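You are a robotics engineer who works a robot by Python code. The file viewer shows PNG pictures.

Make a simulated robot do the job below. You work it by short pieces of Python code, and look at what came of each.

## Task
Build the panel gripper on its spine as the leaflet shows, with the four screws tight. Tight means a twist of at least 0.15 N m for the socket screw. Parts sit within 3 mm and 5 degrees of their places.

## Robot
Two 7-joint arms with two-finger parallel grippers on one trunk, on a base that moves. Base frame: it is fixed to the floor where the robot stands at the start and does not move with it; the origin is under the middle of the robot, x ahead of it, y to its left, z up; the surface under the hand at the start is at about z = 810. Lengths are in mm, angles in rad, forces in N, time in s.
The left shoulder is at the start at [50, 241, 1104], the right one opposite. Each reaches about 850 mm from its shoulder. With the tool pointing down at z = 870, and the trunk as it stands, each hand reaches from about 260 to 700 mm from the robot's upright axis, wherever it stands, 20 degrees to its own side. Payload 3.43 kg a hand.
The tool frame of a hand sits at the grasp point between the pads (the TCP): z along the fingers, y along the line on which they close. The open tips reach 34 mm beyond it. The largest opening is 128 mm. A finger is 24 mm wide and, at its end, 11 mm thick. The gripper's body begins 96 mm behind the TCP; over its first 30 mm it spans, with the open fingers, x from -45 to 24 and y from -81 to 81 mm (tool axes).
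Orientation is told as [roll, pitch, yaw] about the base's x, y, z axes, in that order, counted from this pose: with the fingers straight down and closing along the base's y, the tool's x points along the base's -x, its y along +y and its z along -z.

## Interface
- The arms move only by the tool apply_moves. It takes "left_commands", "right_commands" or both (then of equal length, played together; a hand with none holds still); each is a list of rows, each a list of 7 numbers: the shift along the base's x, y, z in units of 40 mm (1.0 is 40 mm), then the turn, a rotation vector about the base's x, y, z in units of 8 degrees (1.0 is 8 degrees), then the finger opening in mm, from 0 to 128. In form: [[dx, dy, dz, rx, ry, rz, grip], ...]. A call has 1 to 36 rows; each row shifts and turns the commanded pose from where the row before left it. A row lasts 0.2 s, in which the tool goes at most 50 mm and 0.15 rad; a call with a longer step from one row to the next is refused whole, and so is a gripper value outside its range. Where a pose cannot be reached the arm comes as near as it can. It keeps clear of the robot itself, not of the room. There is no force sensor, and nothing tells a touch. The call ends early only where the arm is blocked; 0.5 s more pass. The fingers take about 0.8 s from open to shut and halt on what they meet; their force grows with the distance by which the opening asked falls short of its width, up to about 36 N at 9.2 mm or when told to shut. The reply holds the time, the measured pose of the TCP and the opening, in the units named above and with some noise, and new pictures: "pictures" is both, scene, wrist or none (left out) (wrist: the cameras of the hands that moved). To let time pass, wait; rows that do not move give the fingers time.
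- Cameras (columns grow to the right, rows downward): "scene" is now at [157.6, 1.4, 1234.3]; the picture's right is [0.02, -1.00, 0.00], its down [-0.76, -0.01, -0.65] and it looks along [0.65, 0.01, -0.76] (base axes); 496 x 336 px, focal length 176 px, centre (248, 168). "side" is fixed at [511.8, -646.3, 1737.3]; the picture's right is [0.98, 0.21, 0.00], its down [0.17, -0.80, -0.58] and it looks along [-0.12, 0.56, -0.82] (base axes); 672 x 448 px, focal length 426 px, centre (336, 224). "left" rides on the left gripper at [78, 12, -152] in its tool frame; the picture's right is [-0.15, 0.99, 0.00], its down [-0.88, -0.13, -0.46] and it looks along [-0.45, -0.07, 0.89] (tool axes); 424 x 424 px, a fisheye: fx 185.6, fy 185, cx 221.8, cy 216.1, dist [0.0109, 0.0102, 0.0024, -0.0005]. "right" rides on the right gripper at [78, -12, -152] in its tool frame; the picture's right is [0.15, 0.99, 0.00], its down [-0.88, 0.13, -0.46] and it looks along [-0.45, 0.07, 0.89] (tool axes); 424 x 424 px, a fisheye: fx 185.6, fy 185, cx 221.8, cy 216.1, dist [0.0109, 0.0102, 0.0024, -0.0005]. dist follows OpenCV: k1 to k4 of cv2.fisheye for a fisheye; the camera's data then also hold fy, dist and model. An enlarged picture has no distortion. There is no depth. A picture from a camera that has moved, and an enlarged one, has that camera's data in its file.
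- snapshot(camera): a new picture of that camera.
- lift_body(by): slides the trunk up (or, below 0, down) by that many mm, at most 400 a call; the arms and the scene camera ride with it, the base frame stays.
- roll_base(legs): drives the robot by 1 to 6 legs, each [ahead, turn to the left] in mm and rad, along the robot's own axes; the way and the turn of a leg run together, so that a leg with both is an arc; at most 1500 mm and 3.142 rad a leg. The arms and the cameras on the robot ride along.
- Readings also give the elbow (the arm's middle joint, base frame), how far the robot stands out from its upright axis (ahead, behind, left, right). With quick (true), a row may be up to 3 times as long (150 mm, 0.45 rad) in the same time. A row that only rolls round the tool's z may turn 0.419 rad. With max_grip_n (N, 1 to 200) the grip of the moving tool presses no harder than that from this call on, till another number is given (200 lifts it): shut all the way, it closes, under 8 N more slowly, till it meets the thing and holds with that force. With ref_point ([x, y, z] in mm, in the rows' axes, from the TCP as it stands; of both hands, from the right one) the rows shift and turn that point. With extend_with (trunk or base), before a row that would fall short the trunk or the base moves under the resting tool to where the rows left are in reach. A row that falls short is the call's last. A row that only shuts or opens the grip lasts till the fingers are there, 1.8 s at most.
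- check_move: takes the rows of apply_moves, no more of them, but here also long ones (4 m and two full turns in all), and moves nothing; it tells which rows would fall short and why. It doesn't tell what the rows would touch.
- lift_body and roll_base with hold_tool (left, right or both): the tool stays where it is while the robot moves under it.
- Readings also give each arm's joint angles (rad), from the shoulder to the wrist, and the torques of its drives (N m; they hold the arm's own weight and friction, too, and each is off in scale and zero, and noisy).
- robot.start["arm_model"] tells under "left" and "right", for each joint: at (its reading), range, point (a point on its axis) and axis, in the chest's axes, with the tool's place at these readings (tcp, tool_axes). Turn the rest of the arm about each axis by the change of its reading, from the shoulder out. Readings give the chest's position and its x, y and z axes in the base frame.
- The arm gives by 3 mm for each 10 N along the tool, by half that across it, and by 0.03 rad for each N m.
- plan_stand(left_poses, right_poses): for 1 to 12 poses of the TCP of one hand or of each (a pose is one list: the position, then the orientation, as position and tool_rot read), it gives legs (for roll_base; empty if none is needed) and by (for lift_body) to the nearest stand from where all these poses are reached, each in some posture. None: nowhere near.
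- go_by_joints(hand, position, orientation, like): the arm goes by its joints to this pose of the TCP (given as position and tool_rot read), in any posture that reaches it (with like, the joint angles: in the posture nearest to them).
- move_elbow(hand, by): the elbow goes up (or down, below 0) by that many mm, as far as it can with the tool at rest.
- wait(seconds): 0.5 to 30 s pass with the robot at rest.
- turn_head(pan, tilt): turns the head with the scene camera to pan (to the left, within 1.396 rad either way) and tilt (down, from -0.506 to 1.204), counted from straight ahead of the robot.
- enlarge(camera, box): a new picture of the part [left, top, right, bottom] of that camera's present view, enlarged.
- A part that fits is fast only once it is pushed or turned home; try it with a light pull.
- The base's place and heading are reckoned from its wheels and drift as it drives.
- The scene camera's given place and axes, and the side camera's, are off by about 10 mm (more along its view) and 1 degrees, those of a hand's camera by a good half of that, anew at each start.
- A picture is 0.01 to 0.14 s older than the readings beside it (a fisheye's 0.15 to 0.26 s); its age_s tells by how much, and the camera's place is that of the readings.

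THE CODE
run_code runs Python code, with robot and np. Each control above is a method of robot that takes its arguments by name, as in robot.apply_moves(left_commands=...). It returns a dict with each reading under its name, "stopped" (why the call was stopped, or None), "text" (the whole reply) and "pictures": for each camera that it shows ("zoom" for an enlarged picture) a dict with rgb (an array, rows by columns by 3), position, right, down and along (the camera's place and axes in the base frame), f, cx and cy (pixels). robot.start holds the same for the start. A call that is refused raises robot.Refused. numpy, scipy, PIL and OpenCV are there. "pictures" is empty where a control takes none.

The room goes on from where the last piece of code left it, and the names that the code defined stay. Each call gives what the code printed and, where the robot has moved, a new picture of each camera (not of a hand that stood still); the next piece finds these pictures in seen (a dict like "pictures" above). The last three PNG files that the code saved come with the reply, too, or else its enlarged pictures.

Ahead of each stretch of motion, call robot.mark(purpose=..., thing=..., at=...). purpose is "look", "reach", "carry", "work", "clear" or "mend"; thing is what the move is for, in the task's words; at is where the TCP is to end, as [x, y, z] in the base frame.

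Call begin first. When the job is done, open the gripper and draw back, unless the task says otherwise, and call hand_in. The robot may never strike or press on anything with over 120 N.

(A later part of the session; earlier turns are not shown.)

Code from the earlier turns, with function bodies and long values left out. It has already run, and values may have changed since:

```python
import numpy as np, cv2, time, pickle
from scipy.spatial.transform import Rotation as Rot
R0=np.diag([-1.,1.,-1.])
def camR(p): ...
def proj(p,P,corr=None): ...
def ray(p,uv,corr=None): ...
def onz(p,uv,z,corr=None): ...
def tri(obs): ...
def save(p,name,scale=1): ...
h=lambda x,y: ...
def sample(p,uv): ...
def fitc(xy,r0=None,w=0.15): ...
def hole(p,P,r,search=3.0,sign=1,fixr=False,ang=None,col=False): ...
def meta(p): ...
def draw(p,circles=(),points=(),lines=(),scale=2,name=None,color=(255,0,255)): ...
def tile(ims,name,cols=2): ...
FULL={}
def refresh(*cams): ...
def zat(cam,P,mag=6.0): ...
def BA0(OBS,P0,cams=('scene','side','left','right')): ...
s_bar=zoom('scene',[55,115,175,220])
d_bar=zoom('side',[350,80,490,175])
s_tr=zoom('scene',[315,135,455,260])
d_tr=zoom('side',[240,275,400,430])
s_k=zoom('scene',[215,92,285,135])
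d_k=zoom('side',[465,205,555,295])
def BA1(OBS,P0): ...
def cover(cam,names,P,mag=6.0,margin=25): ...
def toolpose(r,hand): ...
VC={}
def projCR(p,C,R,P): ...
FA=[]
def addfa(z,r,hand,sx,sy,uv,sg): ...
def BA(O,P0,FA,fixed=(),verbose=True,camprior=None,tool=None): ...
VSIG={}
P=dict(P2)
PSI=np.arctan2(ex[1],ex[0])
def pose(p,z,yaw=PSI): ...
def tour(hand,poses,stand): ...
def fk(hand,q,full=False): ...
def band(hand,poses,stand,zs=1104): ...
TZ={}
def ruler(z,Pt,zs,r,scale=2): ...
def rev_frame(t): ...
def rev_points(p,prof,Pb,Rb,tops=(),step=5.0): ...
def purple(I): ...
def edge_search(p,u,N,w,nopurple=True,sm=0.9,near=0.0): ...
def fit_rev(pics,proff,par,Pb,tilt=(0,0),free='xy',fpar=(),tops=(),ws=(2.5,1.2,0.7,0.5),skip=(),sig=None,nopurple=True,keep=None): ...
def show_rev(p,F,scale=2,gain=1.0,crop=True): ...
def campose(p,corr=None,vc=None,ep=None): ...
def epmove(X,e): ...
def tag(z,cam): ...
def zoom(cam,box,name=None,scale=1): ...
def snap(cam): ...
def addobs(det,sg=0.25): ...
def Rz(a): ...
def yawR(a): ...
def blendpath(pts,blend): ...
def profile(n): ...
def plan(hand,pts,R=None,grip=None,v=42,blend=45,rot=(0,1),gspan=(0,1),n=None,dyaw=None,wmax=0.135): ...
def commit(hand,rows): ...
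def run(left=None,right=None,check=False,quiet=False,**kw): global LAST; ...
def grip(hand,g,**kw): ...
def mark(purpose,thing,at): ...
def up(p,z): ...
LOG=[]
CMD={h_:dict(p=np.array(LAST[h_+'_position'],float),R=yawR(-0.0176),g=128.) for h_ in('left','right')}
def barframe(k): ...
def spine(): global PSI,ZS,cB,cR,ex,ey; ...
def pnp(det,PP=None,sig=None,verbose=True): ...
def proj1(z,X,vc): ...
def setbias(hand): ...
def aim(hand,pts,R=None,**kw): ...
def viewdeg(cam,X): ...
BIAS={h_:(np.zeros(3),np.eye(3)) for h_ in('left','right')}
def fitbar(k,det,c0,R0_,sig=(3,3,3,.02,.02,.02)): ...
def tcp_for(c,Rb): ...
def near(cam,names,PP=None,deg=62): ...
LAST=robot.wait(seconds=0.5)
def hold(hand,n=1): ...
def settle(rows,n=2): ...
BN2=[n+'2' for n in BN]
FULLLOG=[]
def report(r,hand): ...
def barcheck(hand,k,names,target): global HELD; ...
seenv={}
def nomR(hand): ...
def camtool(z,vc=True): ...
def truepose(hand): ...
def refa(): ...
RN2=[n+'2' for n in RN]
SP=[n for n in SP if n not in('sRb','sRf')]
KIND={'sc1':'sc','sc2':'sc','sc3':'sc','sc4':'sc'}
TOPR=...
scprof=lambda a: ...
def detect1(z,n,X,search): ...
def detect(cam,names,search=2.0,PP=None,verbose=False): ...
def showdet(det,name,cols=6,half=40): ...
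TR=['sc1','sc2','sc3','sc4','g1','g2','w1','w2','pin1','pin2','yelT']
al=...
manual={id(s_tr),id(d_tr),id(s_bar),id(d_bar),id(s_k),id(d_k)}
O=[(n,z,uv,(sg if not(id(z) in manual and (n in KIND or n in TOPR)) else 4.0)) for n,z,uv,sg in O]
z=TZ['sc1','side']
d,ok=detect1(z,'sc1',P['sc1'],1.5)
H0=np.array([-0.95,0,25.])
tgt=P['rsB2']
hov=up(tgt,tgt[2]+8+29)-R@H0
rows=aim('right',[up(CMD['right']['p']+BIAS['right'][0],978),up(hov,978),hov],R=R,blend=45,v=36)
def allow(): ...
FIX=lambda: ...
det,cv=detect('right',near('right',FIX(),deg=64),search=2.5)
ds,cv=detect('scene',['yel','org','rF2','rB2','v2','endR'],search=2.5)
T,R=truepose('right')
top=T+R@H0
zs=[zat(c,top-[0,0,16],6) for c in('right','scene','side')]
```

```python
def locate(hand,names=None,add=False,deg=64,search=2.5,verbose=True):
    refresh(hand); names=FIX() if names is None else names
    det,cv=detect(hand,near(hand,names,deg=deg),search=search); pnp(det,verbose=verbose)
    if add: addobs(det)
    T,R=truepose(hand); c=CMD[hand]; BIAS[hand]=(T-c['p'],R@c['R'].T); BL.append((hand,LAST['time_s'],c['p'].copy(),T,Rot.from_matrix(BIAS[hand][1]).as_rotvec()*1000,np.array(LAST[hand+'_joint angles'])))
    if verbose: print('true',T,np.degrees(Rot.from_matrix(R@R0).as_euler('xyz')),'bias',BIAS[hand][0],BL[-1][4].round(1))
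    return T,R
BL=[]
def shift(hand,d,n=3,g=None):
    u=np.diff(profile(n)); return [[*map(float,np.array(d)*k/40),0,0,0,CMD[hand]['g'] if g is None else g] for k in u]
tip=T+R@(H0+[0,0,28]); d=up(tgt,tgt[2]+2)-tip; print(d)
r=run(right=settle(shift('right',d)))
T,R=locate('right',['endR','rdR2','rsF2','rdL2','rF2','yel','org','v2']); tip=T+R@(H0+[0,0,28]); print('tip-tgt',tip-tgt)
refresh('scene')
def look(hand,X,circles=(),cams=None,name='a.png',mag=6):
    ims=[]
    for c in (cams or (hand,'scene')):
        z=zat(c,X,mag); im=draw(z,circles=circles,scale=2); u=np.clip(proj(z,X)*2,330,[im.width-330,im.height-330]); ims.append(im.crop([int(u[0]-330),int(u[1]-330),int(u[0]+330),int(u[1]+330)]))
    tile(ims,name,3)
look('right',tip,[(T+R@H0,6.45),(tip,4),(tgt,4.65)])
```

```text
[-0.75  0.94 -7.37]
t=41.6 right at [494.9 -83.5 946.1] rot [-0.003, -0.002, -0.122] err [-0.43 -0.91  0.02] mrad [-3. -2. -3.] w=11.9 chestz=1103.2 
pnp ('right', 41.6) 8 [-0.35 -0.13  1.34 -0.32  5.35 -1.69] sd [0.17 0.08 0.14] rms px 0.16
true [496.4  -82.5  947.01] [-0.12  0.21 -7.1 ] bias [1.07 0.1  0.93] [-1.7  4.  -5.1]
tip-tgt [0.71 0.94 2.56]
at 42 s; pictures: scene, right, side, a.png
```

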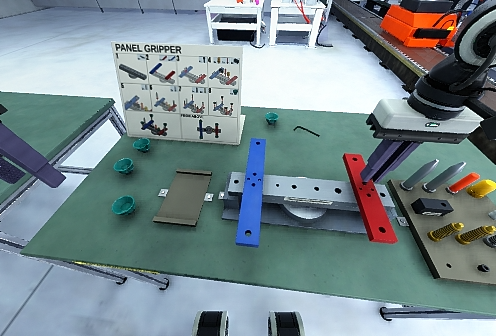

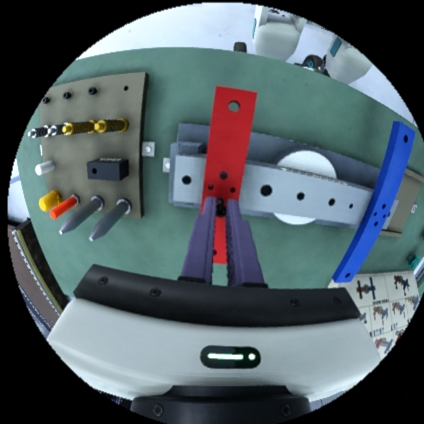

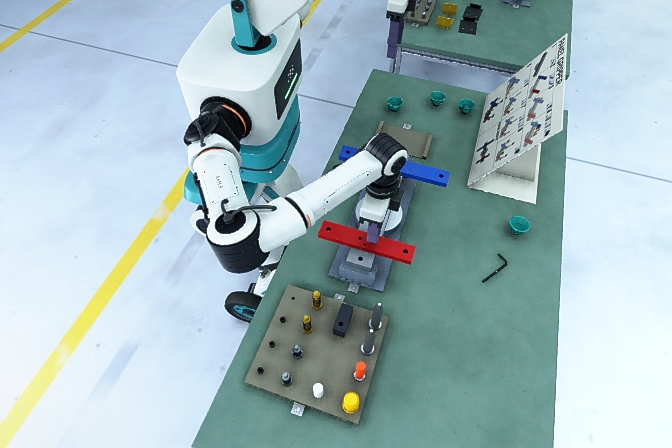

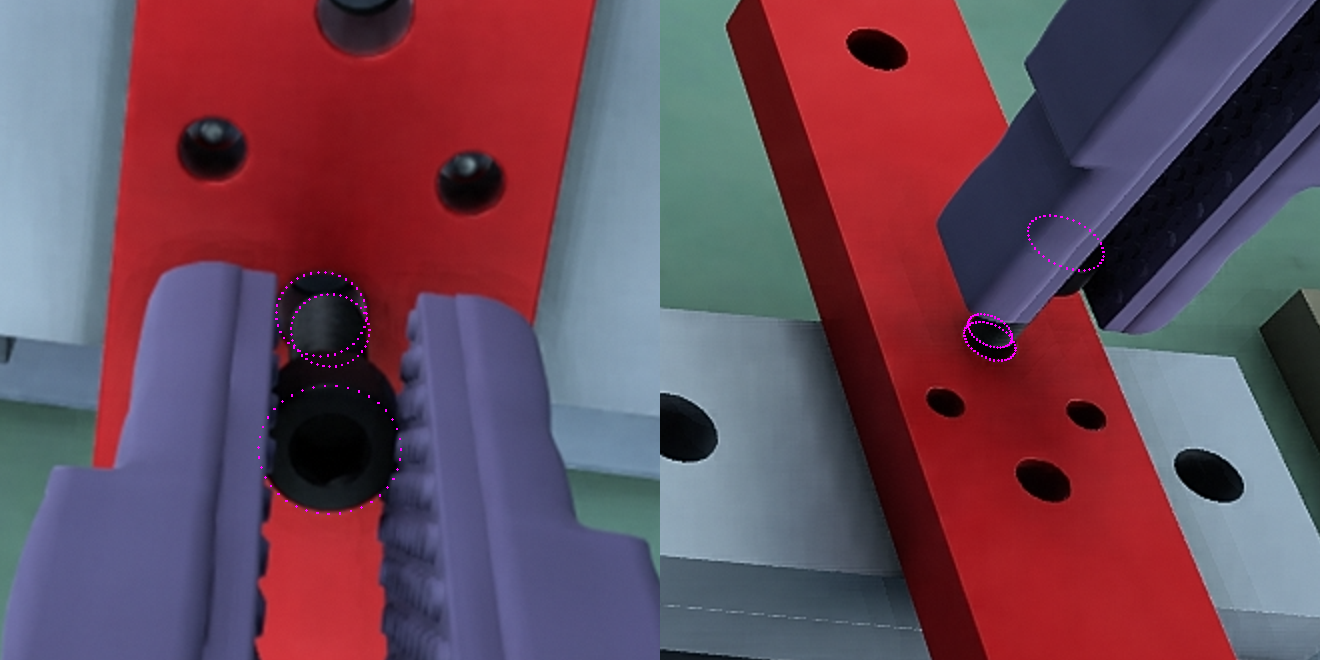

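```python
def wait(s=0.5,hand='right'):
    global LAST
    LAST=robot.wait(seconds=s); report(LAST,hand)
print(FULL['right']['position'],camR(FULL['right'])[:,2]*1000,LAST['right_joint angles'])
wait()
T,R=locate('right',['endR','rdR2','rsF2','rdL2','rF2','yel','org','v2']); tip=T+R@(H0+[0,0,28]); print('tip-tgt',tip-tgt)
print(FULL['right']['position'],camR(FULL['right'])[:,2]*1000,LAST['right_joint angles'])
for f in FULLLOG[-3:]: print(f['right_joint angles'],f['right_joint torques'],f['chest position'],f['right_elbow'])
```

```text
[ 418.2  -84.1 1097.9] [ 458.55   10.16 -888.61] [1.965, 1.023, -1.789, 1.96, -1.34, 1.607, -2.119]
t=42.1 right at [494.9 -83.6 946.1] rot [-0.003, -0.002, -0.122] err [-0.43 -1.01  0.02] mrad [-3. -2. -3.] w=11.9 chestz=1103.2 
pnp ('right', 42.1) 8 [-0.36 -0.2   1.36 -1.48  5.08 -1.26] sd [0.17 0.07 0.14] rms px 0.14
true [496.35 -82.69 947.02] [-0.18  0.2  -7.1 ] bias [ 1.02 -0.09  0.93] [-2.8  3.9 -5. ]
tip-tgt [0.66 0.69 2.56]
[ 418.2  -84.2 1097.9] [ 458.36   10.02 -888.71] [1.965, 1.023, -1.789, 1.958, -1.34, 1.607, -2.119]
[1.979, 1.025, -1.784, 1.951, -1.328, 1.621, -2.124] [11.69, -3.04, 4.6, -1.25, -0.16, -0.14, 0.03] [87.0, 192.4, 1103.2] [295.1, -305.3, 1171.2]
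[1.965, 1.023, -1.789, 1.96, -1.34, 1.607, -2.119] [12.14, -2.25, 4.98, -1.34, -0.03, -0.07, -0.01] [87.0, 192.4, 1103.2] [296.8, -308.4, 1166.9]
[1.965, 1.023, -1.789, 1.958, -1.34, 1.607, -2.119] [12.67, -2.37, 4.8, -1.26, -0.01, -0.03, 0.02] [87.0, 192.4, 1103.2] [296.8, -308.4, 1166.9]
at 42 s; pictures: scene, side, 419_zoom.png, 420_zoom.png, 421_zoom.png
```

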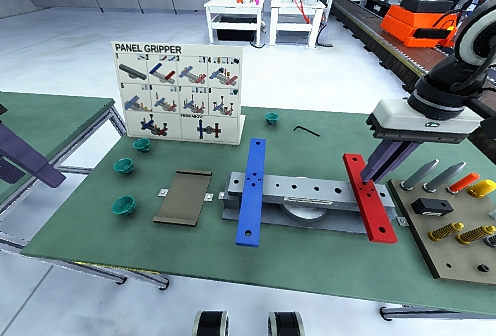

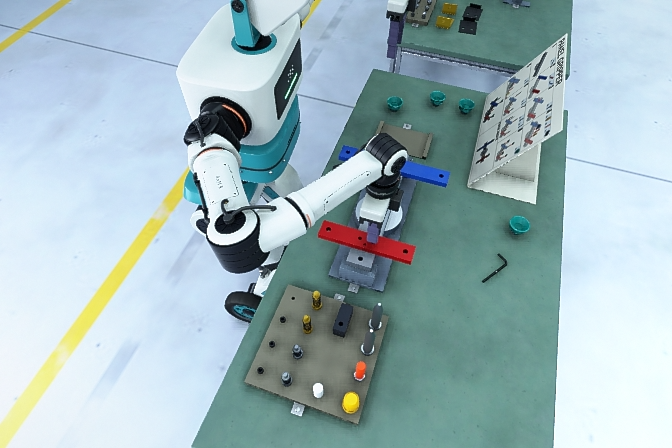

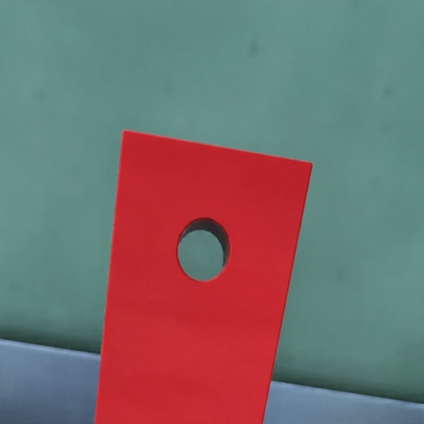

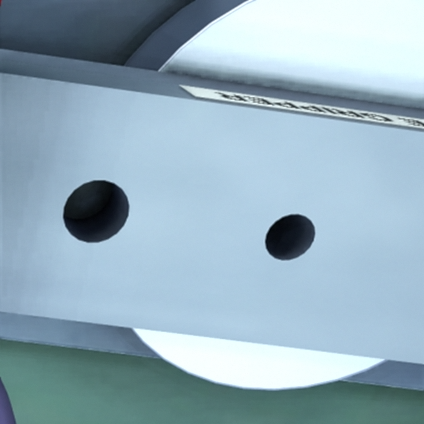

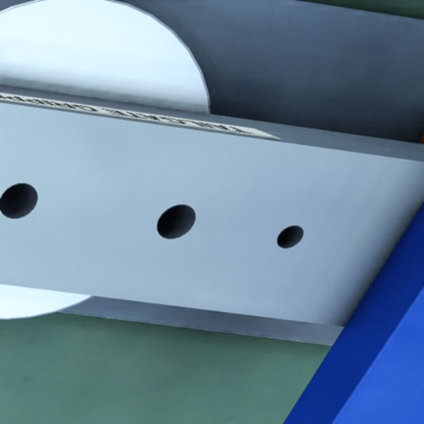

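```python
for n,z,uv,sg in O:
    if z['cam'] in('left','right'): seenv.setdefault(z['view'],z)
seenv[FULL['right']['view']]=FULL['right']
reads={(l[0],l[1]):l for l in LOG}
for r in FULLLOG:
    hand='right'; T,R=toolpose(r,hand); Tf,Rf=fk(hand,r[hand+'_joint angles']); A=Rz(-0.0179)
    Tf=np.array([87,193.5,r['chest position'][2]])+A@Tf; l=reads[hand,r['time_s']]; Rc=Rot.from_rotvec(l[4]/1000).as_matrix().T@R
    s=f"{r['time_s']} read-cmd {T-l[3]} {l[4].round(0)} fk-cmd {Tf-l[3]} {(Rot.from_matrix(A@Rf@Rc.T).as_rotvec()*1000).round(0)}"
    if (hand,r['time_s']) in seenv:
        z=seenv[hand,r['time_s']]; Tc,Rt=camtool(z); Tg,Rg=camtool(z,False)
        s+=f" true-cmd {Tc-l[3]} {(Rot.from_matrix(Rt@Rc.T).as_rotvec()*1000).round(0)} given {Tg-l[3]}"
    print(s,r['chest position'])
```

```text
28.9 read-cmd [-0.22 -0.63  0.46] [ 3.  5. -4.] fk-cmd [-0.74 -0.21 -0.21] [ 1.  4. -3.] true-cmd [-1.08  0.43  0.46] [ 2.  7. -3.] given [-1.67  0.52  0.3 ] [86.8, 194.5, 1102.3]
30.0 read-cmd [-0.25 -2.16 -0.46] [ 3. -0. -4.] fk-cmd [-0.44 -1.42 -0.39] [ 3. -2. -5.] true-cmd [-0.74 -0.61  0.18] [ 2. -1. -3.] given [-0.28 -0.97 -0.46] [86.9, 194.5, 1102.3]
31.5 read-cmd [-0.13 -0.83  2.33] [ 2.  2. -3.] fk-cmd [-0.52 -1.05  2.65] [ 1.  1. -2.] true-cmd [-0.51 -0.33  2.62] [ 3.  2. -3.] given [-0.87  0.03  1.86] [86.9, 193.7, 1105.2]
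32.3 read-cmd [ 0.17 -1.43  0.63] [ 2.  2. -3.] fk-cmd [-0.56 -0.96  1.27] [ 0.  2. -1.] [86.9, 193.7, 1105.1]
35.2 read-cmd [ 0.58 -0.62  0.25] [ 2. -0. -4.] fk-cmd [-0.18 -0.77  0.18] [ 2. -1. -7.] true-cmd [-0.2   0.04 -0.04] [ 1.  1. -4.] given [-1.54 -0.76 -0.41] [86.2, 194.0, 1102.1]
36.5 read-cmd [-0.28 -0.3  -0.29] [ 2.  1. -1.] fk-cmd [-1.25 -0.35  0.4 ] [3. 1. 2.] [86.2, 194.0, 1102.1]
37.3 read-cmd [-0.28 -0.3  -0.29] [ 2.  0. -1.] fk-cmd [-1.25 -0.35  0.4 ] [3. 1. 2.] [86.2, 194.0, 1102.1]
40.5 read-cmd [-0.28 -0.67  0.45] [-3. -2. -3.] fk-cmd [ 0.43 -2.11  0.6 ] [-1. -2. -7.] true-cmd [ 0.15 -0.88  0.37] [-1. -0. -5.] given [ 0.04 -0.76 -0.38] [87.0, 192.4, 1103.2]
41.6 read-cmd [-0.43 -0.91  0.02] [-3. -2. -3.] fk-cmd [ 0.52 -1.01  0.79] [-2. -1. -3.] [87.0, 192.4, 1103.2]
42.1 read-cmd [-0.43 -1.01  0.02] [-3. -2. -3.] fk-cmd [ 1.   -1.31  0.93] [-2. -1. -5.] true-cmd [ 1.02 -0.09  0.93] [-3.  4. -5.] given [ 1.38  0.11 -0.42] [87.0, 192.4, 1103.2]
at 42 s; pictures: none, as the robot has not moved
```

```python
NR=['endR','rdR2','rsF2','rdL2','rF2','yel','org','v2']
r=run(right=settle(shift('right',[-.6,-.6,-2.0],n=1)))
T,R=locate('right',NR); tip=T+R@(H0+[0,0,28]); print('tip-tgt',tip-tgt,LAST['right_joint angles'])
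refresh('scene'); look('right',tip,[(T+R@H0,6.45),(tgt,4.65)])
```

```text
t=42.9 right at [495.7 -84.6 944.7] rot [-0.003, -0.002, -0.122] err [ 0.97 -1.41  0.62] mrad [-3. -2. -3.] w=11.9 chestz=1103.2 
pnp ('right', 42.9) 8 [-0.03  0.35 -0.38 -1.29  4.44 -1.03] sd [0.16 0.07 0.13] rms px 0.18
true [495.62 -83.77 944.55] [-0.17  0.19 -7.11] bias [ 0.89 -0.57  0.47] [-2.5  3.7 -5.3]
tip-tgt [-0.05 -0.38  0.1 ] [1.962, 1.026, -1.791, 1.962, -1.346, 1.602, -2.119]
at 43 s; pictures: scene, side, a.png
```

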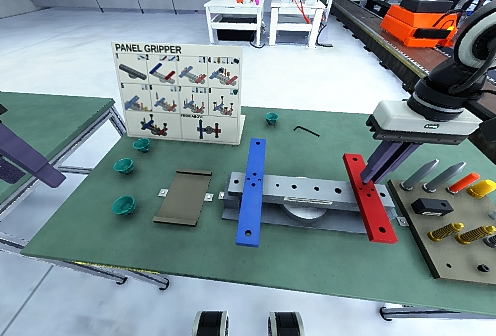

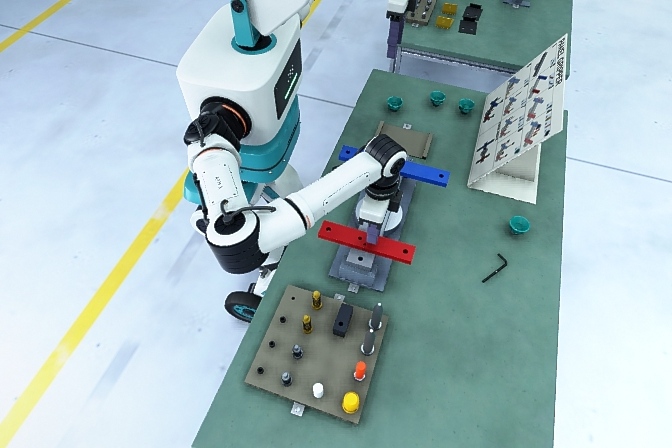

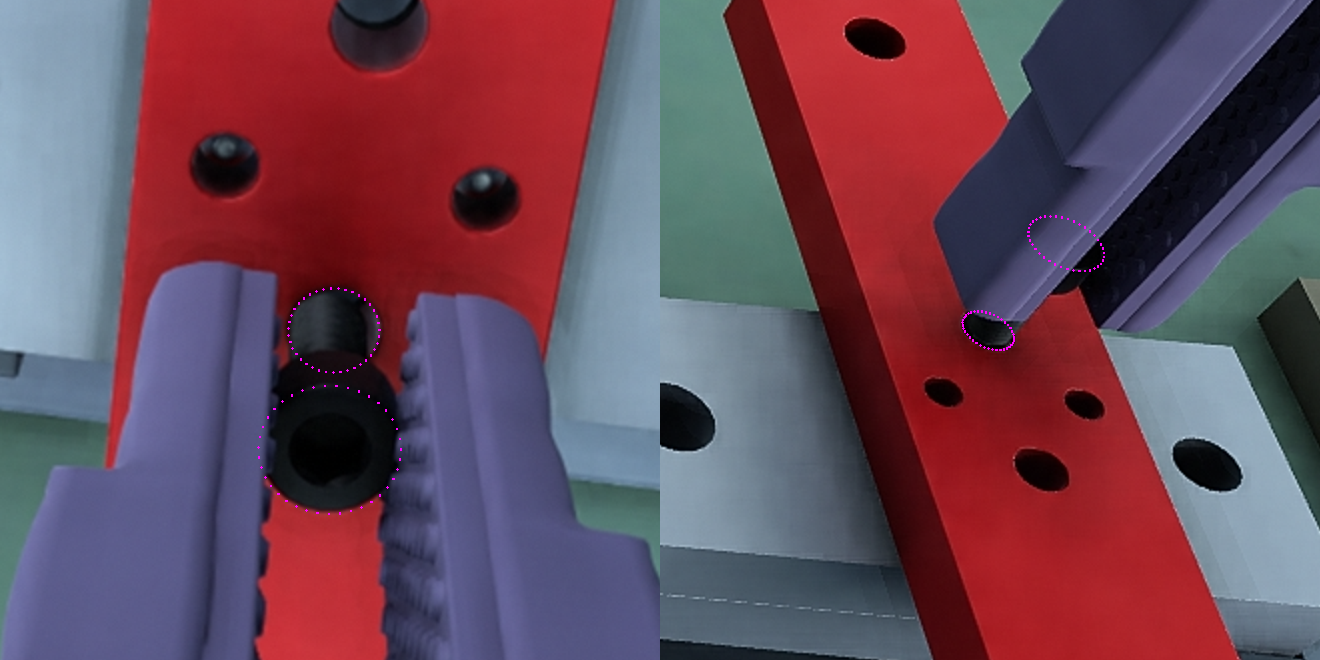

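```python
r=run(right=settle(shift('right',[0,.15,-17.5],n=5))); print(r['right_joint torques'])
T,R=locate('right',NR); tip=T+R@(H0+[0,0,28]); print('tip-tgt',tip-tgt,LAST['right_joint angles'],allow())
refresh('scene'); look('right',T+R@H0,[(T+R@H0,6.45)])
```

```text
t=44.4 right at [494.9 -84.  930.3] rot [-0.003, -0.004, -0.124] err [ 0.17 -0.96  3.72] mrad [-3. -4. -5.] w=11.9 chestz=1101.7 
[9.49, -2.78, 3.19, -0.83, -0.06, -0.46, 0.03]
pnp ('right', 44.4) 8 [-0.47  0.09  0.41 -0.35  6.12 -0.5 ] sd [0.14 0.06 0.12] rms px 0.29
true [495.52 -83.67 929.9 ] [-0.1   0.25 -7.15] bias [ 0.78 -0.63  3.32] [-1.3  4.5 -5.9]
tip-tgt [ -0.2   -0.22 -14.55] [1.965, 1.028, -1.838, 1.974, -1.361, 1.56, -2.119] ["right joints allow a turn about the tool's z of: [5.236, -0.873]"]
at 44 s; pictures: scene, right, side, a.png
```

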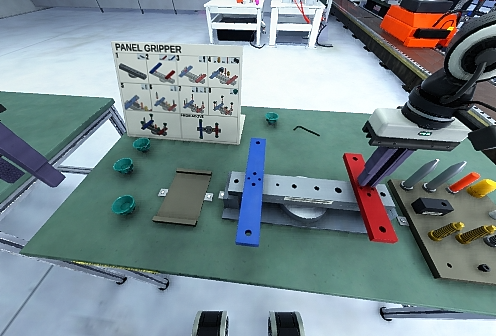

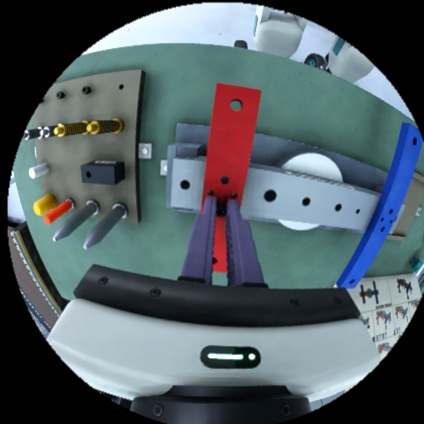

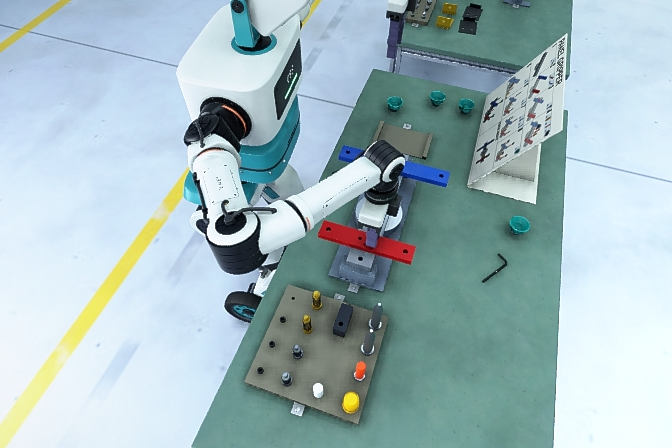

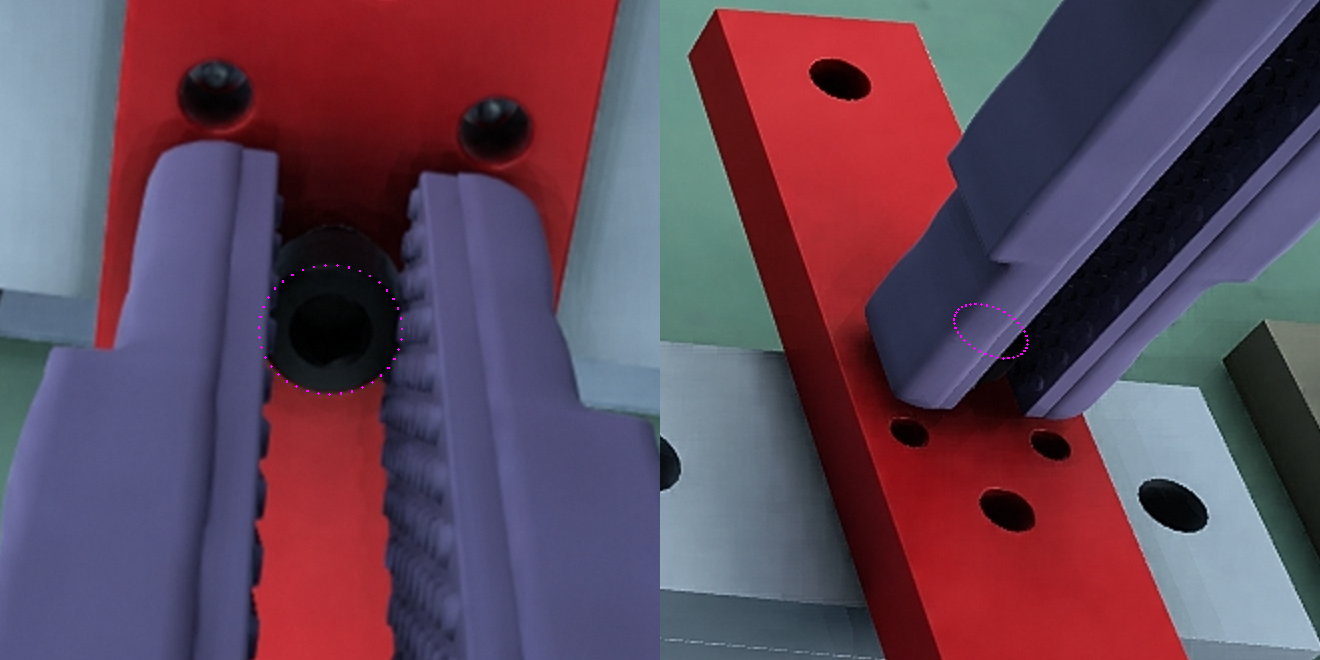

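```python
def rollrows(hand,ang,H=None,dz=0.,g=None,dxy=(0,0),step=0.415):
    """ang>0: clockwise from above; H: pivot in the tool frame"""
    c=CMD[hand]; R=c['R'].copy(); ax=R[:,2].copy(); H=np.zeros(3) if H is None else np.array([H[0],H[1],0.]); rows=[]
    n=int(np.ceil(abs(ang)/step-1e-9))
    while True:
        w=np.ones(n)
        if n>=4: w[0]=w[-1]=0.55
        w=w/w.sum()
        if abs(ang)*w.max()<=step: break
        n+=1
    for k in w:
        D=Rot.from_rotvec(ax*ang*k).as_matrix(); d=R@H-D@R@H+np.array([dxy[0],dxy[1],dz])*k; R=D@R
        rows.append([*map(float,d/40),*map(float,np.degrees(ax*ang*k)/8),float(c['g'] if g is None else g)])
    return rows
rows=rollrows('right',4.9,H0); print(len(rows),robot.check_move(right_commands=rows)['text'])
print(robot.check_move(right_commands=rollrows('right',5.2,H0))['text'])
mark('work','socket screw',CMD['right']['p'])
try:
    r=run(right=settle(rows)); print(r['right_joint torques'],r['right_joint angles'],allow())
except robot.Refused as e: print('refused',e)
```

```text
13 every row is in reach
every row is in reach
t=47.5 right at [495.1 -84.9 928.2] rot [-0.002, 0.0, 1.266] err [-0.29 -0.84  1.62] mrad [-1. -2.  2.] w=11.9 chestz=1103.8 
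[9.65, -3.69, 3.22, -1.35, 0.34, 0.05, 0.07] [2.162, 0.983, -2.1, 1.972, -1.288, 1.435, 2.744] ["right joints allow a turn about the tool's z of: [0.175, -5.76]"]
at 48 s; pictures: scene, right, side
```

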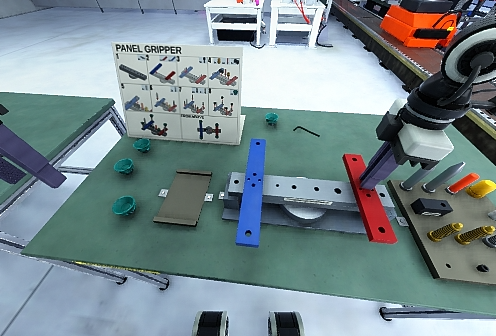

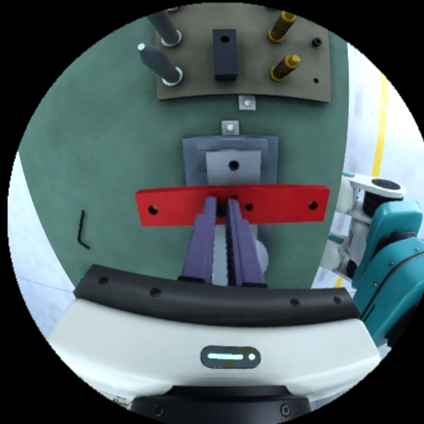

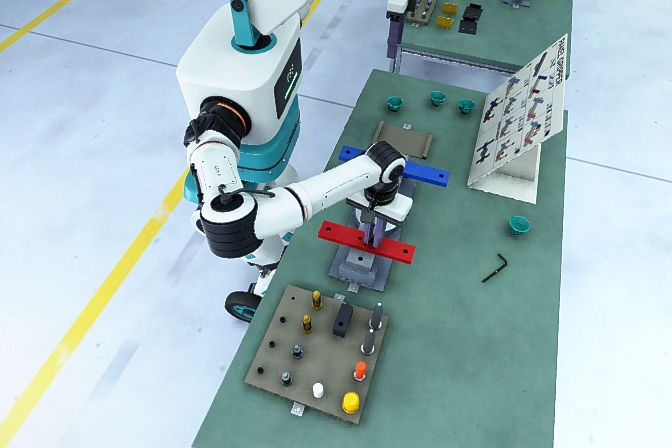

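```python
RN2=[n for n in RN2 if n!='rsB2']
T,R=locate('right',['endR','rF2','rB2','rsF2','vacH','g1','g2','pin1','pin2','sc2'],add=True)
B=BA(O,P,FA); spine(); T,R=truepose('right'); print(T,VC[FULL['right']['view']]*[1,1,1,1e3,1e3,1e3])
tgt=P['rsB2']; top=T+R@H0; print('top-tgt',top-tgt,'axis in tool',R.T@(up(tgt,top[2])-T))
refresh('scene','side'); look('right',top,[(top,6.45)],cams=('right','scene','side'))
```

```text
pnp ('right', 47.5) 6 [-0.16 -0.06  1.01 -0.82 -3.17 13.74] sd [0.07 0.08 0.09] rms px 0.18
true [495.8  -84.58 928.84] [-0.29  0.16 73.3 ] bias [ 0.41 -0.52  2.25] [-4.2 -4.  14.9]
scene [ -2.68 -10.08  10.04] [-0.63  0.46  0.3 ] +- [0.25 0.59 0.63 0.02 0.03 0.03]
side [ -1.43 -10.02   4.25] [-0.14  0.66 -0.12] +- [0.65 0.55 0.82 0.02 0.03 0.04]
left [-4.57 -6.11  1.3 ] [-0.26 -0.71 -0.15] +- [0.27 0.57 0.71 0.06 0.05 0.06]
right [ 0.93 -6.3  -1.15] [ 0.22 -0.02  0.35] +- [0.24 0.54 0.69 0.05 0.04 0.05]
finger [11.6   0.14  0.66 33.93] rms 0.3257213241774259 fa 0.661073139735747 it 2
[495.81 -84.62 928.64] [-0.15 -0.09  0.81 -0.35 -2.71 12.13]
top-tgt [-0.24 -0.16 12.21] axis in tool [-1.17 -0.19 25.  ]
at 48 s; pictures: a.png
```

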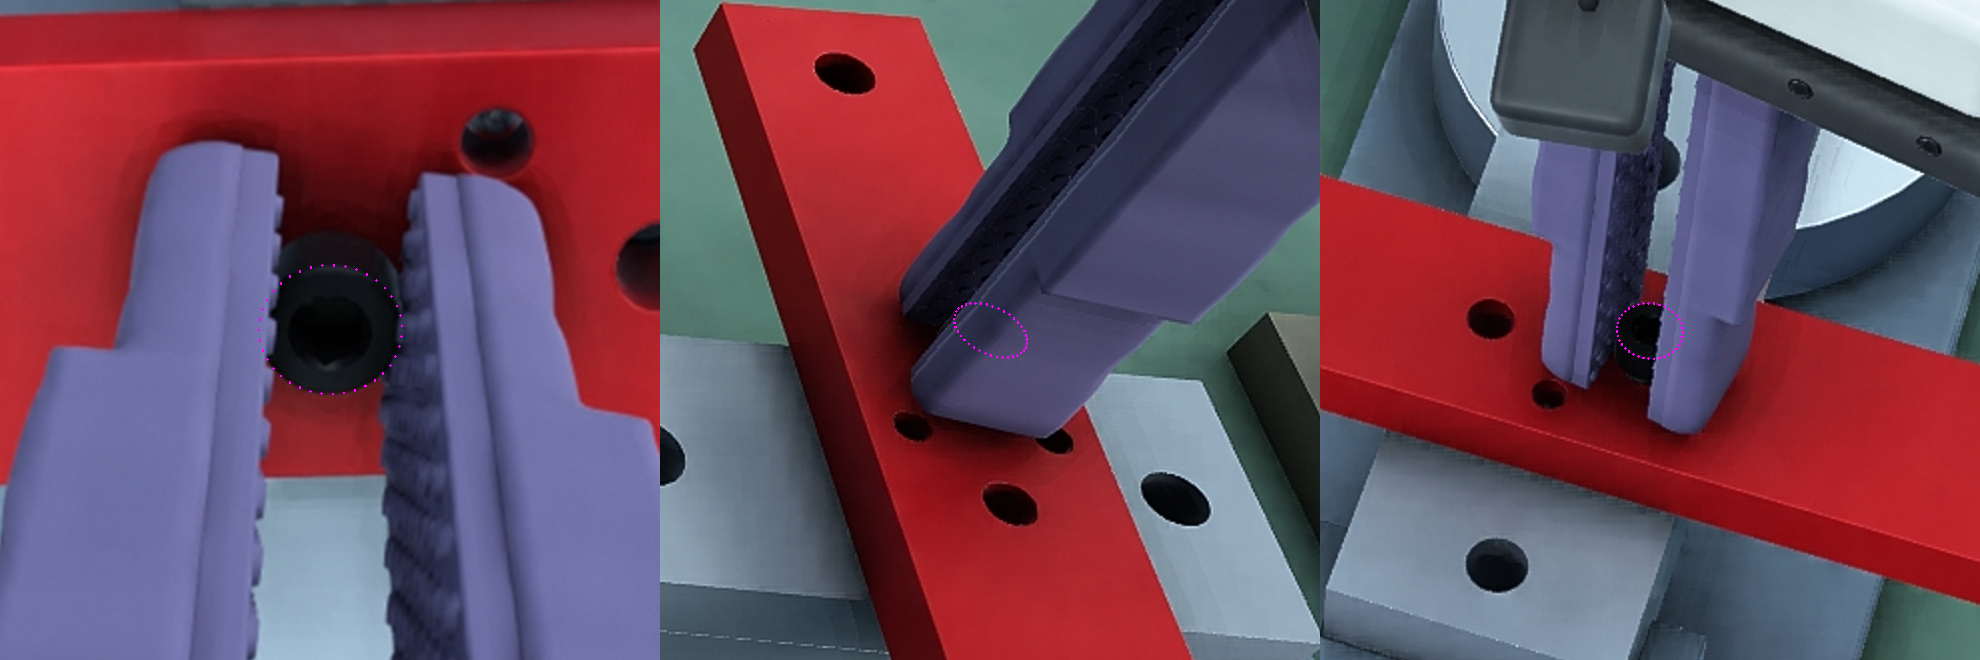

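```python
VSIG[FULL['right']['view']]=np.array([.6,.6,.6,.003,.003,.02]); B=BA(O,P,FA,verbose=False); spine()
ZB=np.mean([P[n][2] for n in RN2+BN2]); print(ZB,P['sRb'],P['rsB2'])
FREEB=np.array([.4,-.4,.3])
def stroke(ax,back,fwd,ztip,g=18.):
    """open, turn back (centring on the way), shut, turn in"""
    c=CMD['right']; save_=dict(c); want=up(ax,ztip+34)-FREEB; d=want-c['p']
    rows=[[0,0,0,0,0,0,g]]; commit('right',rows)
    a=rollrows('right',-back,dz=d[2],dxy=d[:2]); commit('right',a); rows+=a
    a=[[0,0,0,0,0,0,0.]]; commit('right',a); rows+=a
    a=rollrows('right',fwd,dz=-1.25*fwd/(2*np.pi)); rows+=a
    c.update(save_); return rows
rows=stroke(P['sRb'],5.5,5.5,ZB+2.6); print(len(rows))
r=run(right=settle(rows,3),check=True); print(r['right_joint torques'],r['right_joint angles'],allow())
def headz(ax,z0,cams=('right','side'),show=True):
    """height of a screw's head that stands on the axis ax"""
    refresh(*[c for c in cams if c!='right']); out=[]; ims=[]
    for c in cams:
        z=zat(c,up(ax,z0),6); z['rgb']=np.clip(z['rgb']*2.5,0,255).astype(np.uint8); F=fit_rev([z],scprof,[],up(ax,z0),free='z',tops=(1,),ws=(1.0,.6,.45)); out.append(F['P'][2]); ims.append(show_rev(z,F,3))
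        print(c,'head top over bar',round(F['P'][2]-ZB,2),F['n'],F['N'])
    if show: tile(ims,'a.png',3)
    return out
NT=['endR','rF2','rB2','rsF2','vacH','g1','g2','pin1','pin2']
T,R=locate('right',NT); print('tips over bar',T[2]-34-ZB,'off axis',(T-P['sRb'])[:2]); headz(P['sRb'],ZB+11.2)
```

```text
891.4099761062797 [496.17 -83.82 875.58] [496.45 -83.64 891.43]
32
t=55.9 right at [495.8 -85.9 926.9] rot [-0.002, 0.004, 1.262] err [ 0.03 -2.48  0.28] mrad [-4. -1. -2.] w=12.0 chestz=1103.8 
[13.16, -4.42, 5.62, -1.31, 0.49, -0.57, 0.02] [2.159, 0.981, -2.094, 1.974, -1.29, 1.436, 2.751] ["right joints allow a turn about the tool's z of: [0.175, -5.76]"]
pnp ('right', 55.9) 6 [ 0.23 -0.32 -0.08  0.69 -1.49 -3.62] sd [0.06 0.08 0.08] rms px 0.19
true [495.98 -84.29 926.96] [-0.12  0.17 72.27] bias [ 0.21 -0.87  0.34] [-3.6 -1.2 -3. ]
tips over bar 1.54945106053799 off axis [-0.19 -0.47]
right head top over bar 11.43 [24] [29]
side head top over bar 11.28 [18] [20]
at 56 s; pictures: scene, side, a.png
```

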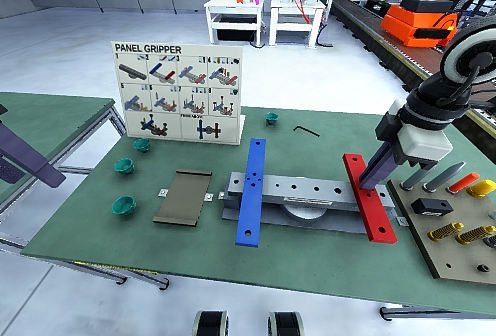

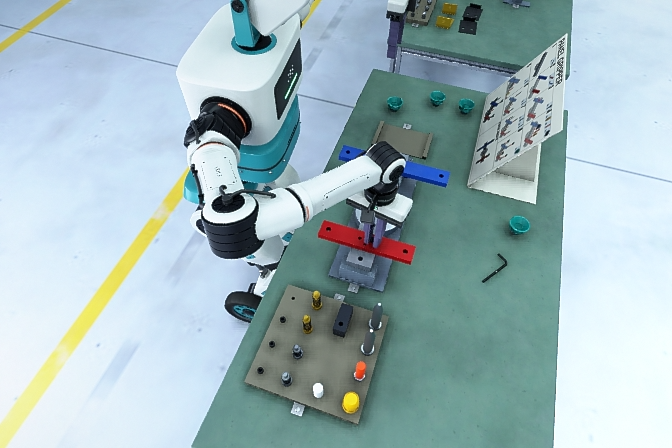

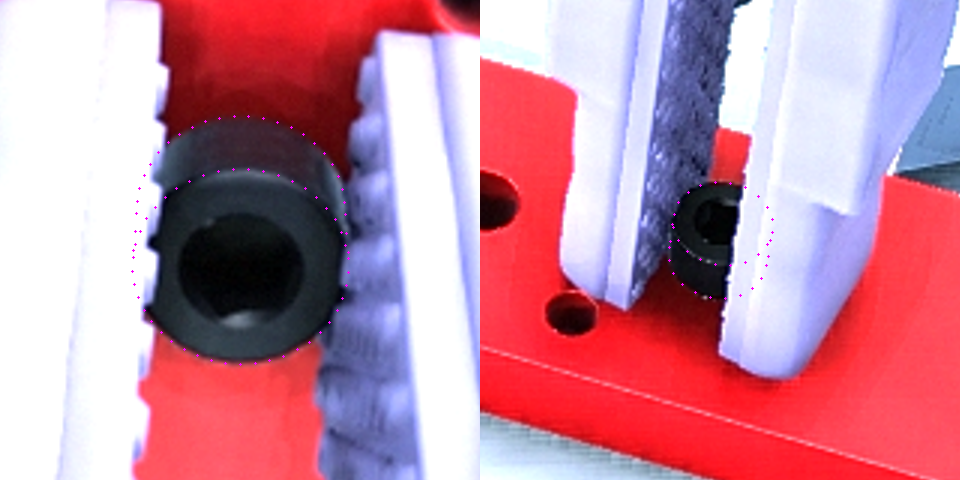

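```python
FREEB=np.array([.3,-.6,.3])
for k in range(2):
    rows=stroke(P['sRb'],5.65,5.65,ZB+2.6)
    r=run(right=settle(rows,3) if k==1 else rows,check=True); print(len(rows),r['right_joint torques'],r['right_joint angles'],allow())
T,R=locate('right',NT); print('tips over bar',T[2]-34-ZB,'off axis',(T-P['sRb'])[:2]); headz(P['sRb'],ZB+9.2)
```

```text
t=63.7 right at [494.9 -84.6 927.2] rot [-0.004, 0.004, 1.259] err [-0.97 -1.38  0.61] mrad [-5. -3. -5.] w=12.2 chestz=1105.8 
32 [10.52, -4.04, 4.56, 0.2, 1.55, -0.83, 0.02] [2.152, 0.983, -2.089, 1.977, -1.297, 1.436, 2.758] ["right joints allow a turn about the tool's z of: [0.175, -5.76]"]
t=71.9 right at [496.8 -85.6 926.3] rot [0.002, 0.004, 1.262] err [ 0.93 -2.38 -0.29] mrad [-3.  3. -2.] w=11.5 chestz=1103.7 
32 [11.58, -4.25, 4.72, -1.15, 0.68, -0.48, 0.04] [2.157, 0.983, -2.093, 1.974, -1.292, 1.438, 2.751] ["right joints allow a turn about the tool's z of: [0.175, -5.76]"]
pnp ('right', 71.9) 6 [ 0.47 -0.46 -0.02  2.19 -2.39 -2.96] sd [0.07 0.09 0.09] rms px 0.35
true [495.88 -84.58 927.19] [-0.13  0.1  72.27] bias [ 0.01 -1.36  0.61] [-2.3 -1.6 -2.9]
tips over bar 1.7848778527435343 off axis [-0.29 -0.76]
right head top over bar 9.09 [27] [34]
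side head top over bar 9.07 [14] [23]
at 72 s; pictures: scene, side, a.png
```

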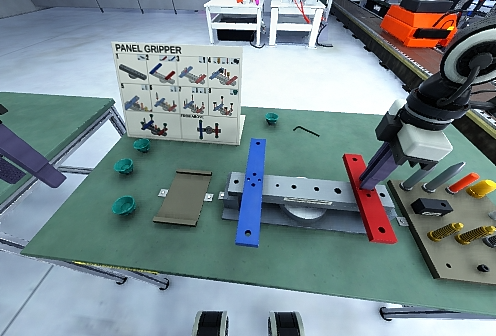

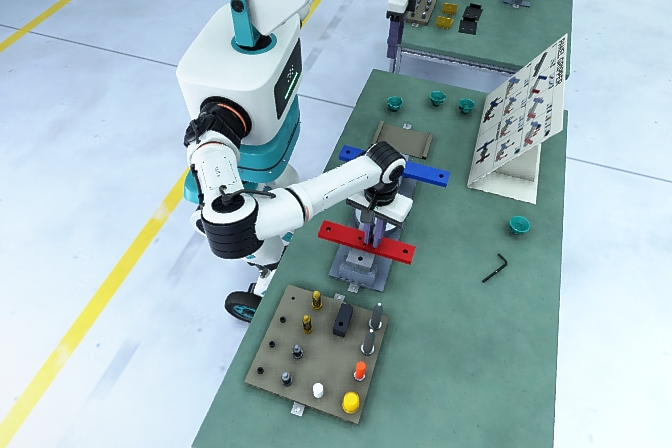

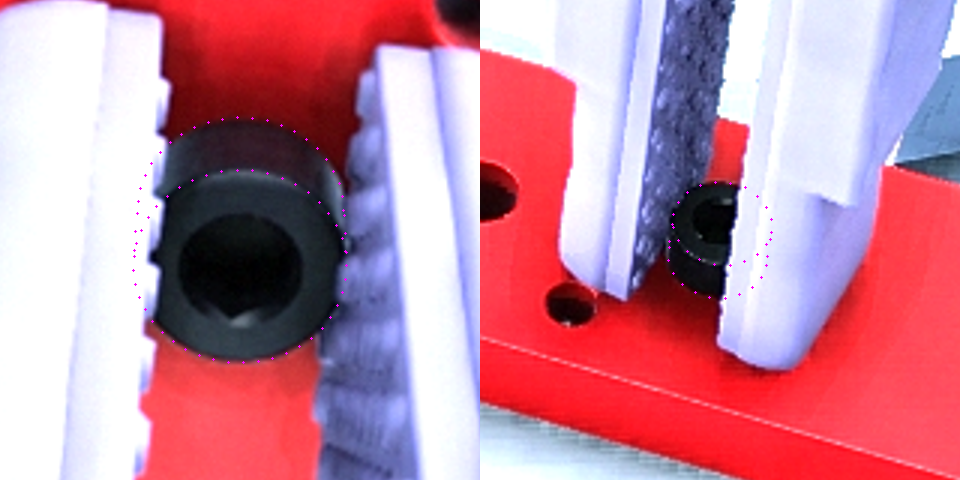

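```python
FREEB=np.array([.3,-.8,.4])
rows=stroke(P['sRb'],5.65,5.7,ZB+2.3)
r=run(right=settle(rows,3),check=True); print(len(rows),r['right_joint torques'],r['right_joint angles'],allow())
T,R=locate('right',NT); print('tips over bar',T[2]-34-ZB,'off axis',(T-P['sRb'])[:2]); headz(P['sRb'],ZB+8.2)
```

```text
t=80.5 right at [495.1 -86.2 927.6] rot [0.002, 0.003, 1.208] err [-0.77 -3.18  1.42] mrad [-2.  3. -6.] w=12.0 chestz=1105.9 
32 [10.97, -3.85, 3.93, -1.24, 0.12, -0.21, 0.04] [2.15, 0.986, -2.087, 1.972, -1.293, 1.438, 2.803] ["right joints allow a turn about the tool's z of: [0.175, -5.76]"]
pnp ('right', 80.5) 7 [ 0.52  0.96  1.3   2.88 -2.01  0.09] sd [0.08 0.09 0.1 ] rms px 0.48
true [495.85 -84.76 927.95] [ 0.01  0.13 69.22] bias [-0.03 -1.74  1.78] [-2.1  0.9 -6.2]
tips over bar 2.54139445976557 off axis [-0.33 -0.94]
right head top over bar 7.84 [31] [37]
side head top over bar 7.87 [19] [21]
at 81 s; pictures: scene, right, side, a.png
```

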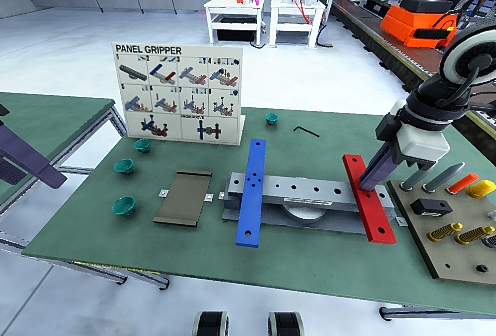

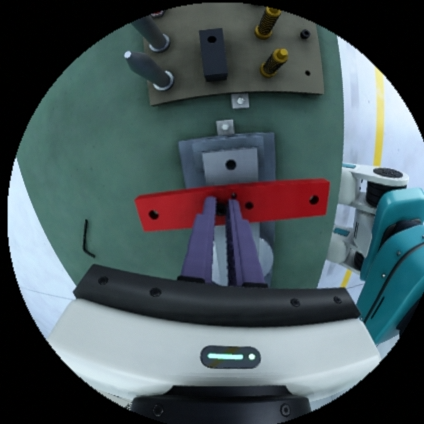

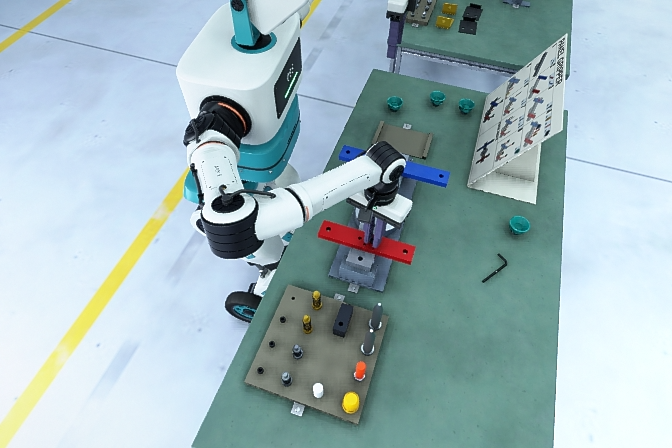

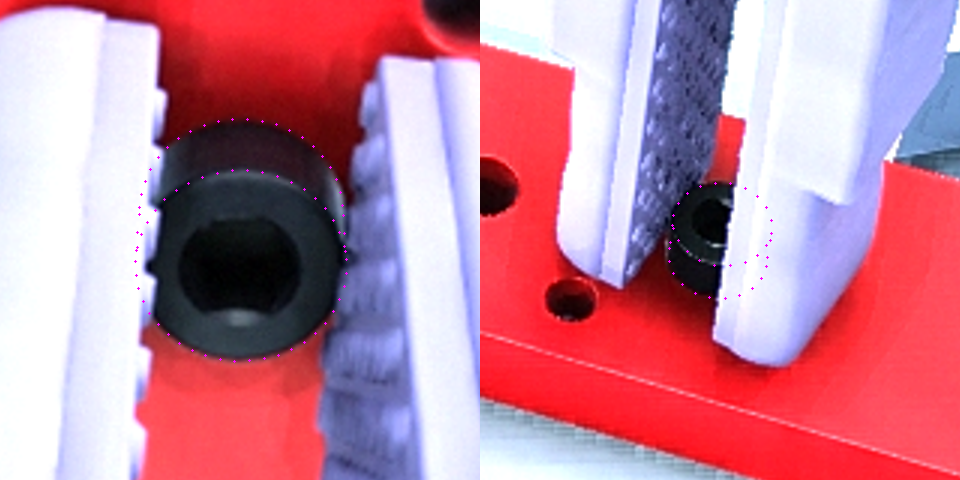

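```python
FREEB=np.array([.3,-.8,.6])
rows=stroke(P['sRb'],2.6,0.4,ZB+1.6)
r=run(right=rows,check=True); print(r['right_joint torques'],r['right_joint angles'][6])
for k in range(4):
    if abs(r['right_joint torques'][6])>0.12: break
    r=run(right=rollrows('right',0.4)); print(r['right_joint torques'],r['right_joint angles'][6])
refresh('right'); z=zat('right',up(P['sRb'],ZB+8),6); z['rgb']=np.clip(z['rgb']*3.,0,255).astype(np.uint8); save(z,'a.png',2)
```

```text
t=84.4 right at [494.6 -83.7 925.5] rot [0.004, 0.002, -2.875] err [-1.27 -0.68 -0.83] mrad [-3. -3. -6.] w=11.6 chestz=1104.5 
[12.79, -3.05, 4.77, -1.13, -0.12, -0.09, 0.04] 0.623
t=85.0 right at [494.4 -83.7 925.4] rot [0.0, 0.005, 3.01] err [-1.47 -0.68 -0.93] mrad [-1. -5. -4.] w=11.5 chestz=1105.4 
[12.03, -2.65, 4.34, -0.61, 0.55, 0.47, 0.06] 1.023
t=85.5 right at [494.2 -83.5 925.5] rot [-0.001, 0.0, 2.617] err [-1.67 -0.48 -0.83] mrad [ 1. -1.  3.] w=11.9 chestz=1105.3 
[13.61, -2.45, 4.54, -1.41, -0.4, 0.77, 0.18] 1.412
at 86 s; pictures: scene, right, side, a.png
```

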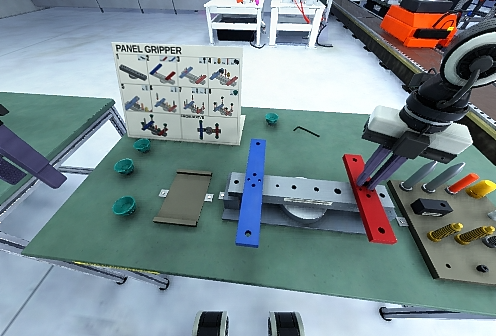

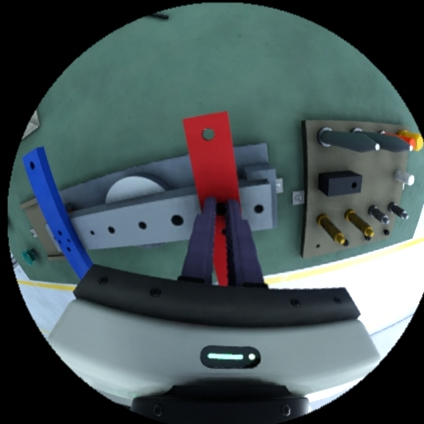

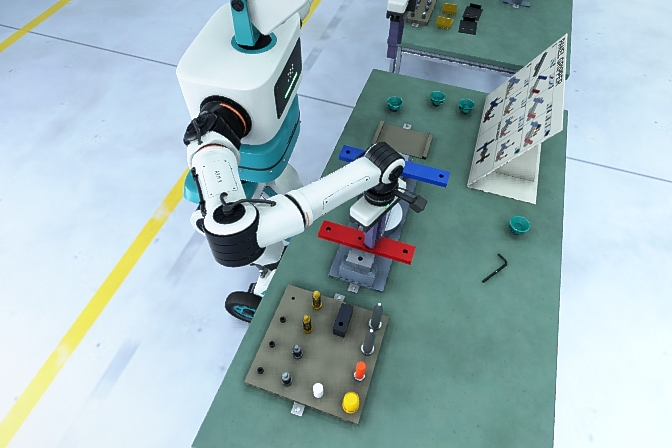

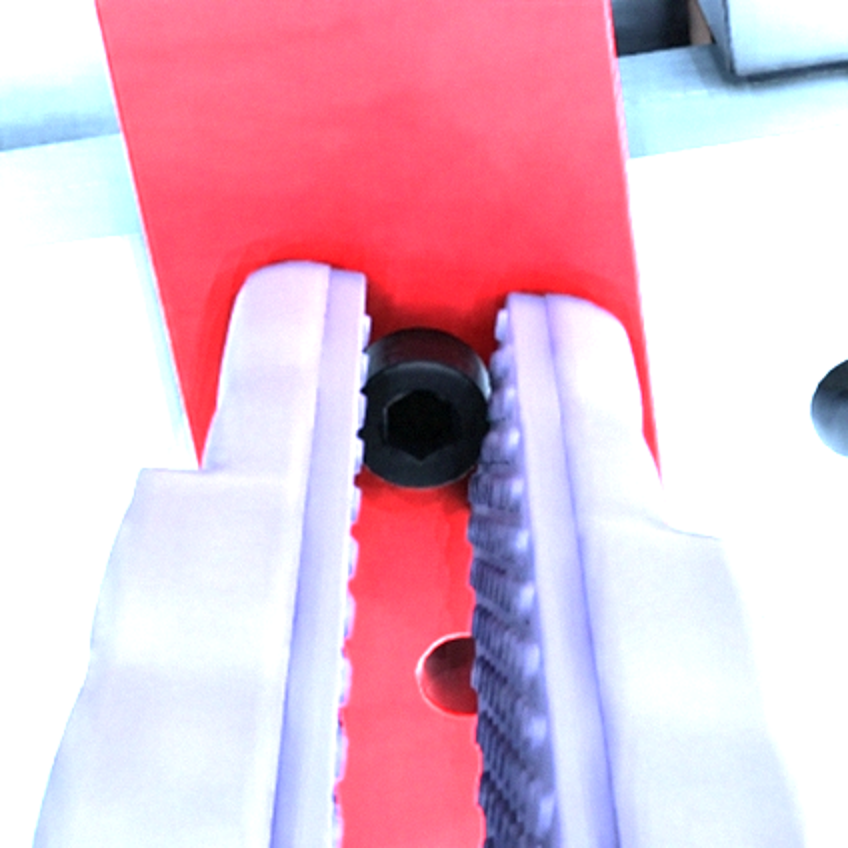

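```python
def headpic(ax):
    refresh('right'); z=zat('right',up(ax,ZB+8),6); z['rgb']=np.clip(z['rgb']*3.5,0,255).astype(np.uint8); im=draw(z,scale=3); u=proj(z,up(ax,ZB+8))*3
    return im.crop([int(u[0]-170),int(u[1]-190),int(u[0]+170),int(u[1]+150)])
ims=[headpic(P['sRb'])]
for k in range(3):
    r=run(right=settle(rollrows('right',0.2),1)); print(r['right_joint torques'],r['right_joint angles'][6]); ims.append(headpic(P['sRb']))
    if r['right_joint torques'][6]>0.45: break
tile(ims,'a.png',4)
```

```text
t=86.1 right at [494.5 -83.4 925.6] rot [-0.001, 0.002, 2.416] err [-1.37 -0.38 -0.73] mrad [-1. -2.  2.] w=12.1 chestz=1105.2 
[13.47, -2.99, 4.48, -1.58, -0.56, 0.69, 0.16] 1.609
t=86.6 right at [494.7 -83.7 925.7] rot [-0.002, -0.004, 2.213] err [-1.17 -0.68 -0.63] mrad [ 4.  1. -1.] w=12.2 chestz=1105.2 
[13.42, -2.19, 4.48, -1.21, -0.17, 1.09, 0.08] 1.808
t=87.2 right at [494.9 -84.  925.8] rot [-0.001, -0.004, 2.009] err [-0.97 -0.98 -0.53] mrad [ 4.  1. -5.] w=11.8 chestz=1105.3 
[11.79, -3.01, 4.06, -1.3, -0.16, 1.05, 0.1] 2.009
at 87 s; pictures: scene, right, side, a.png
```

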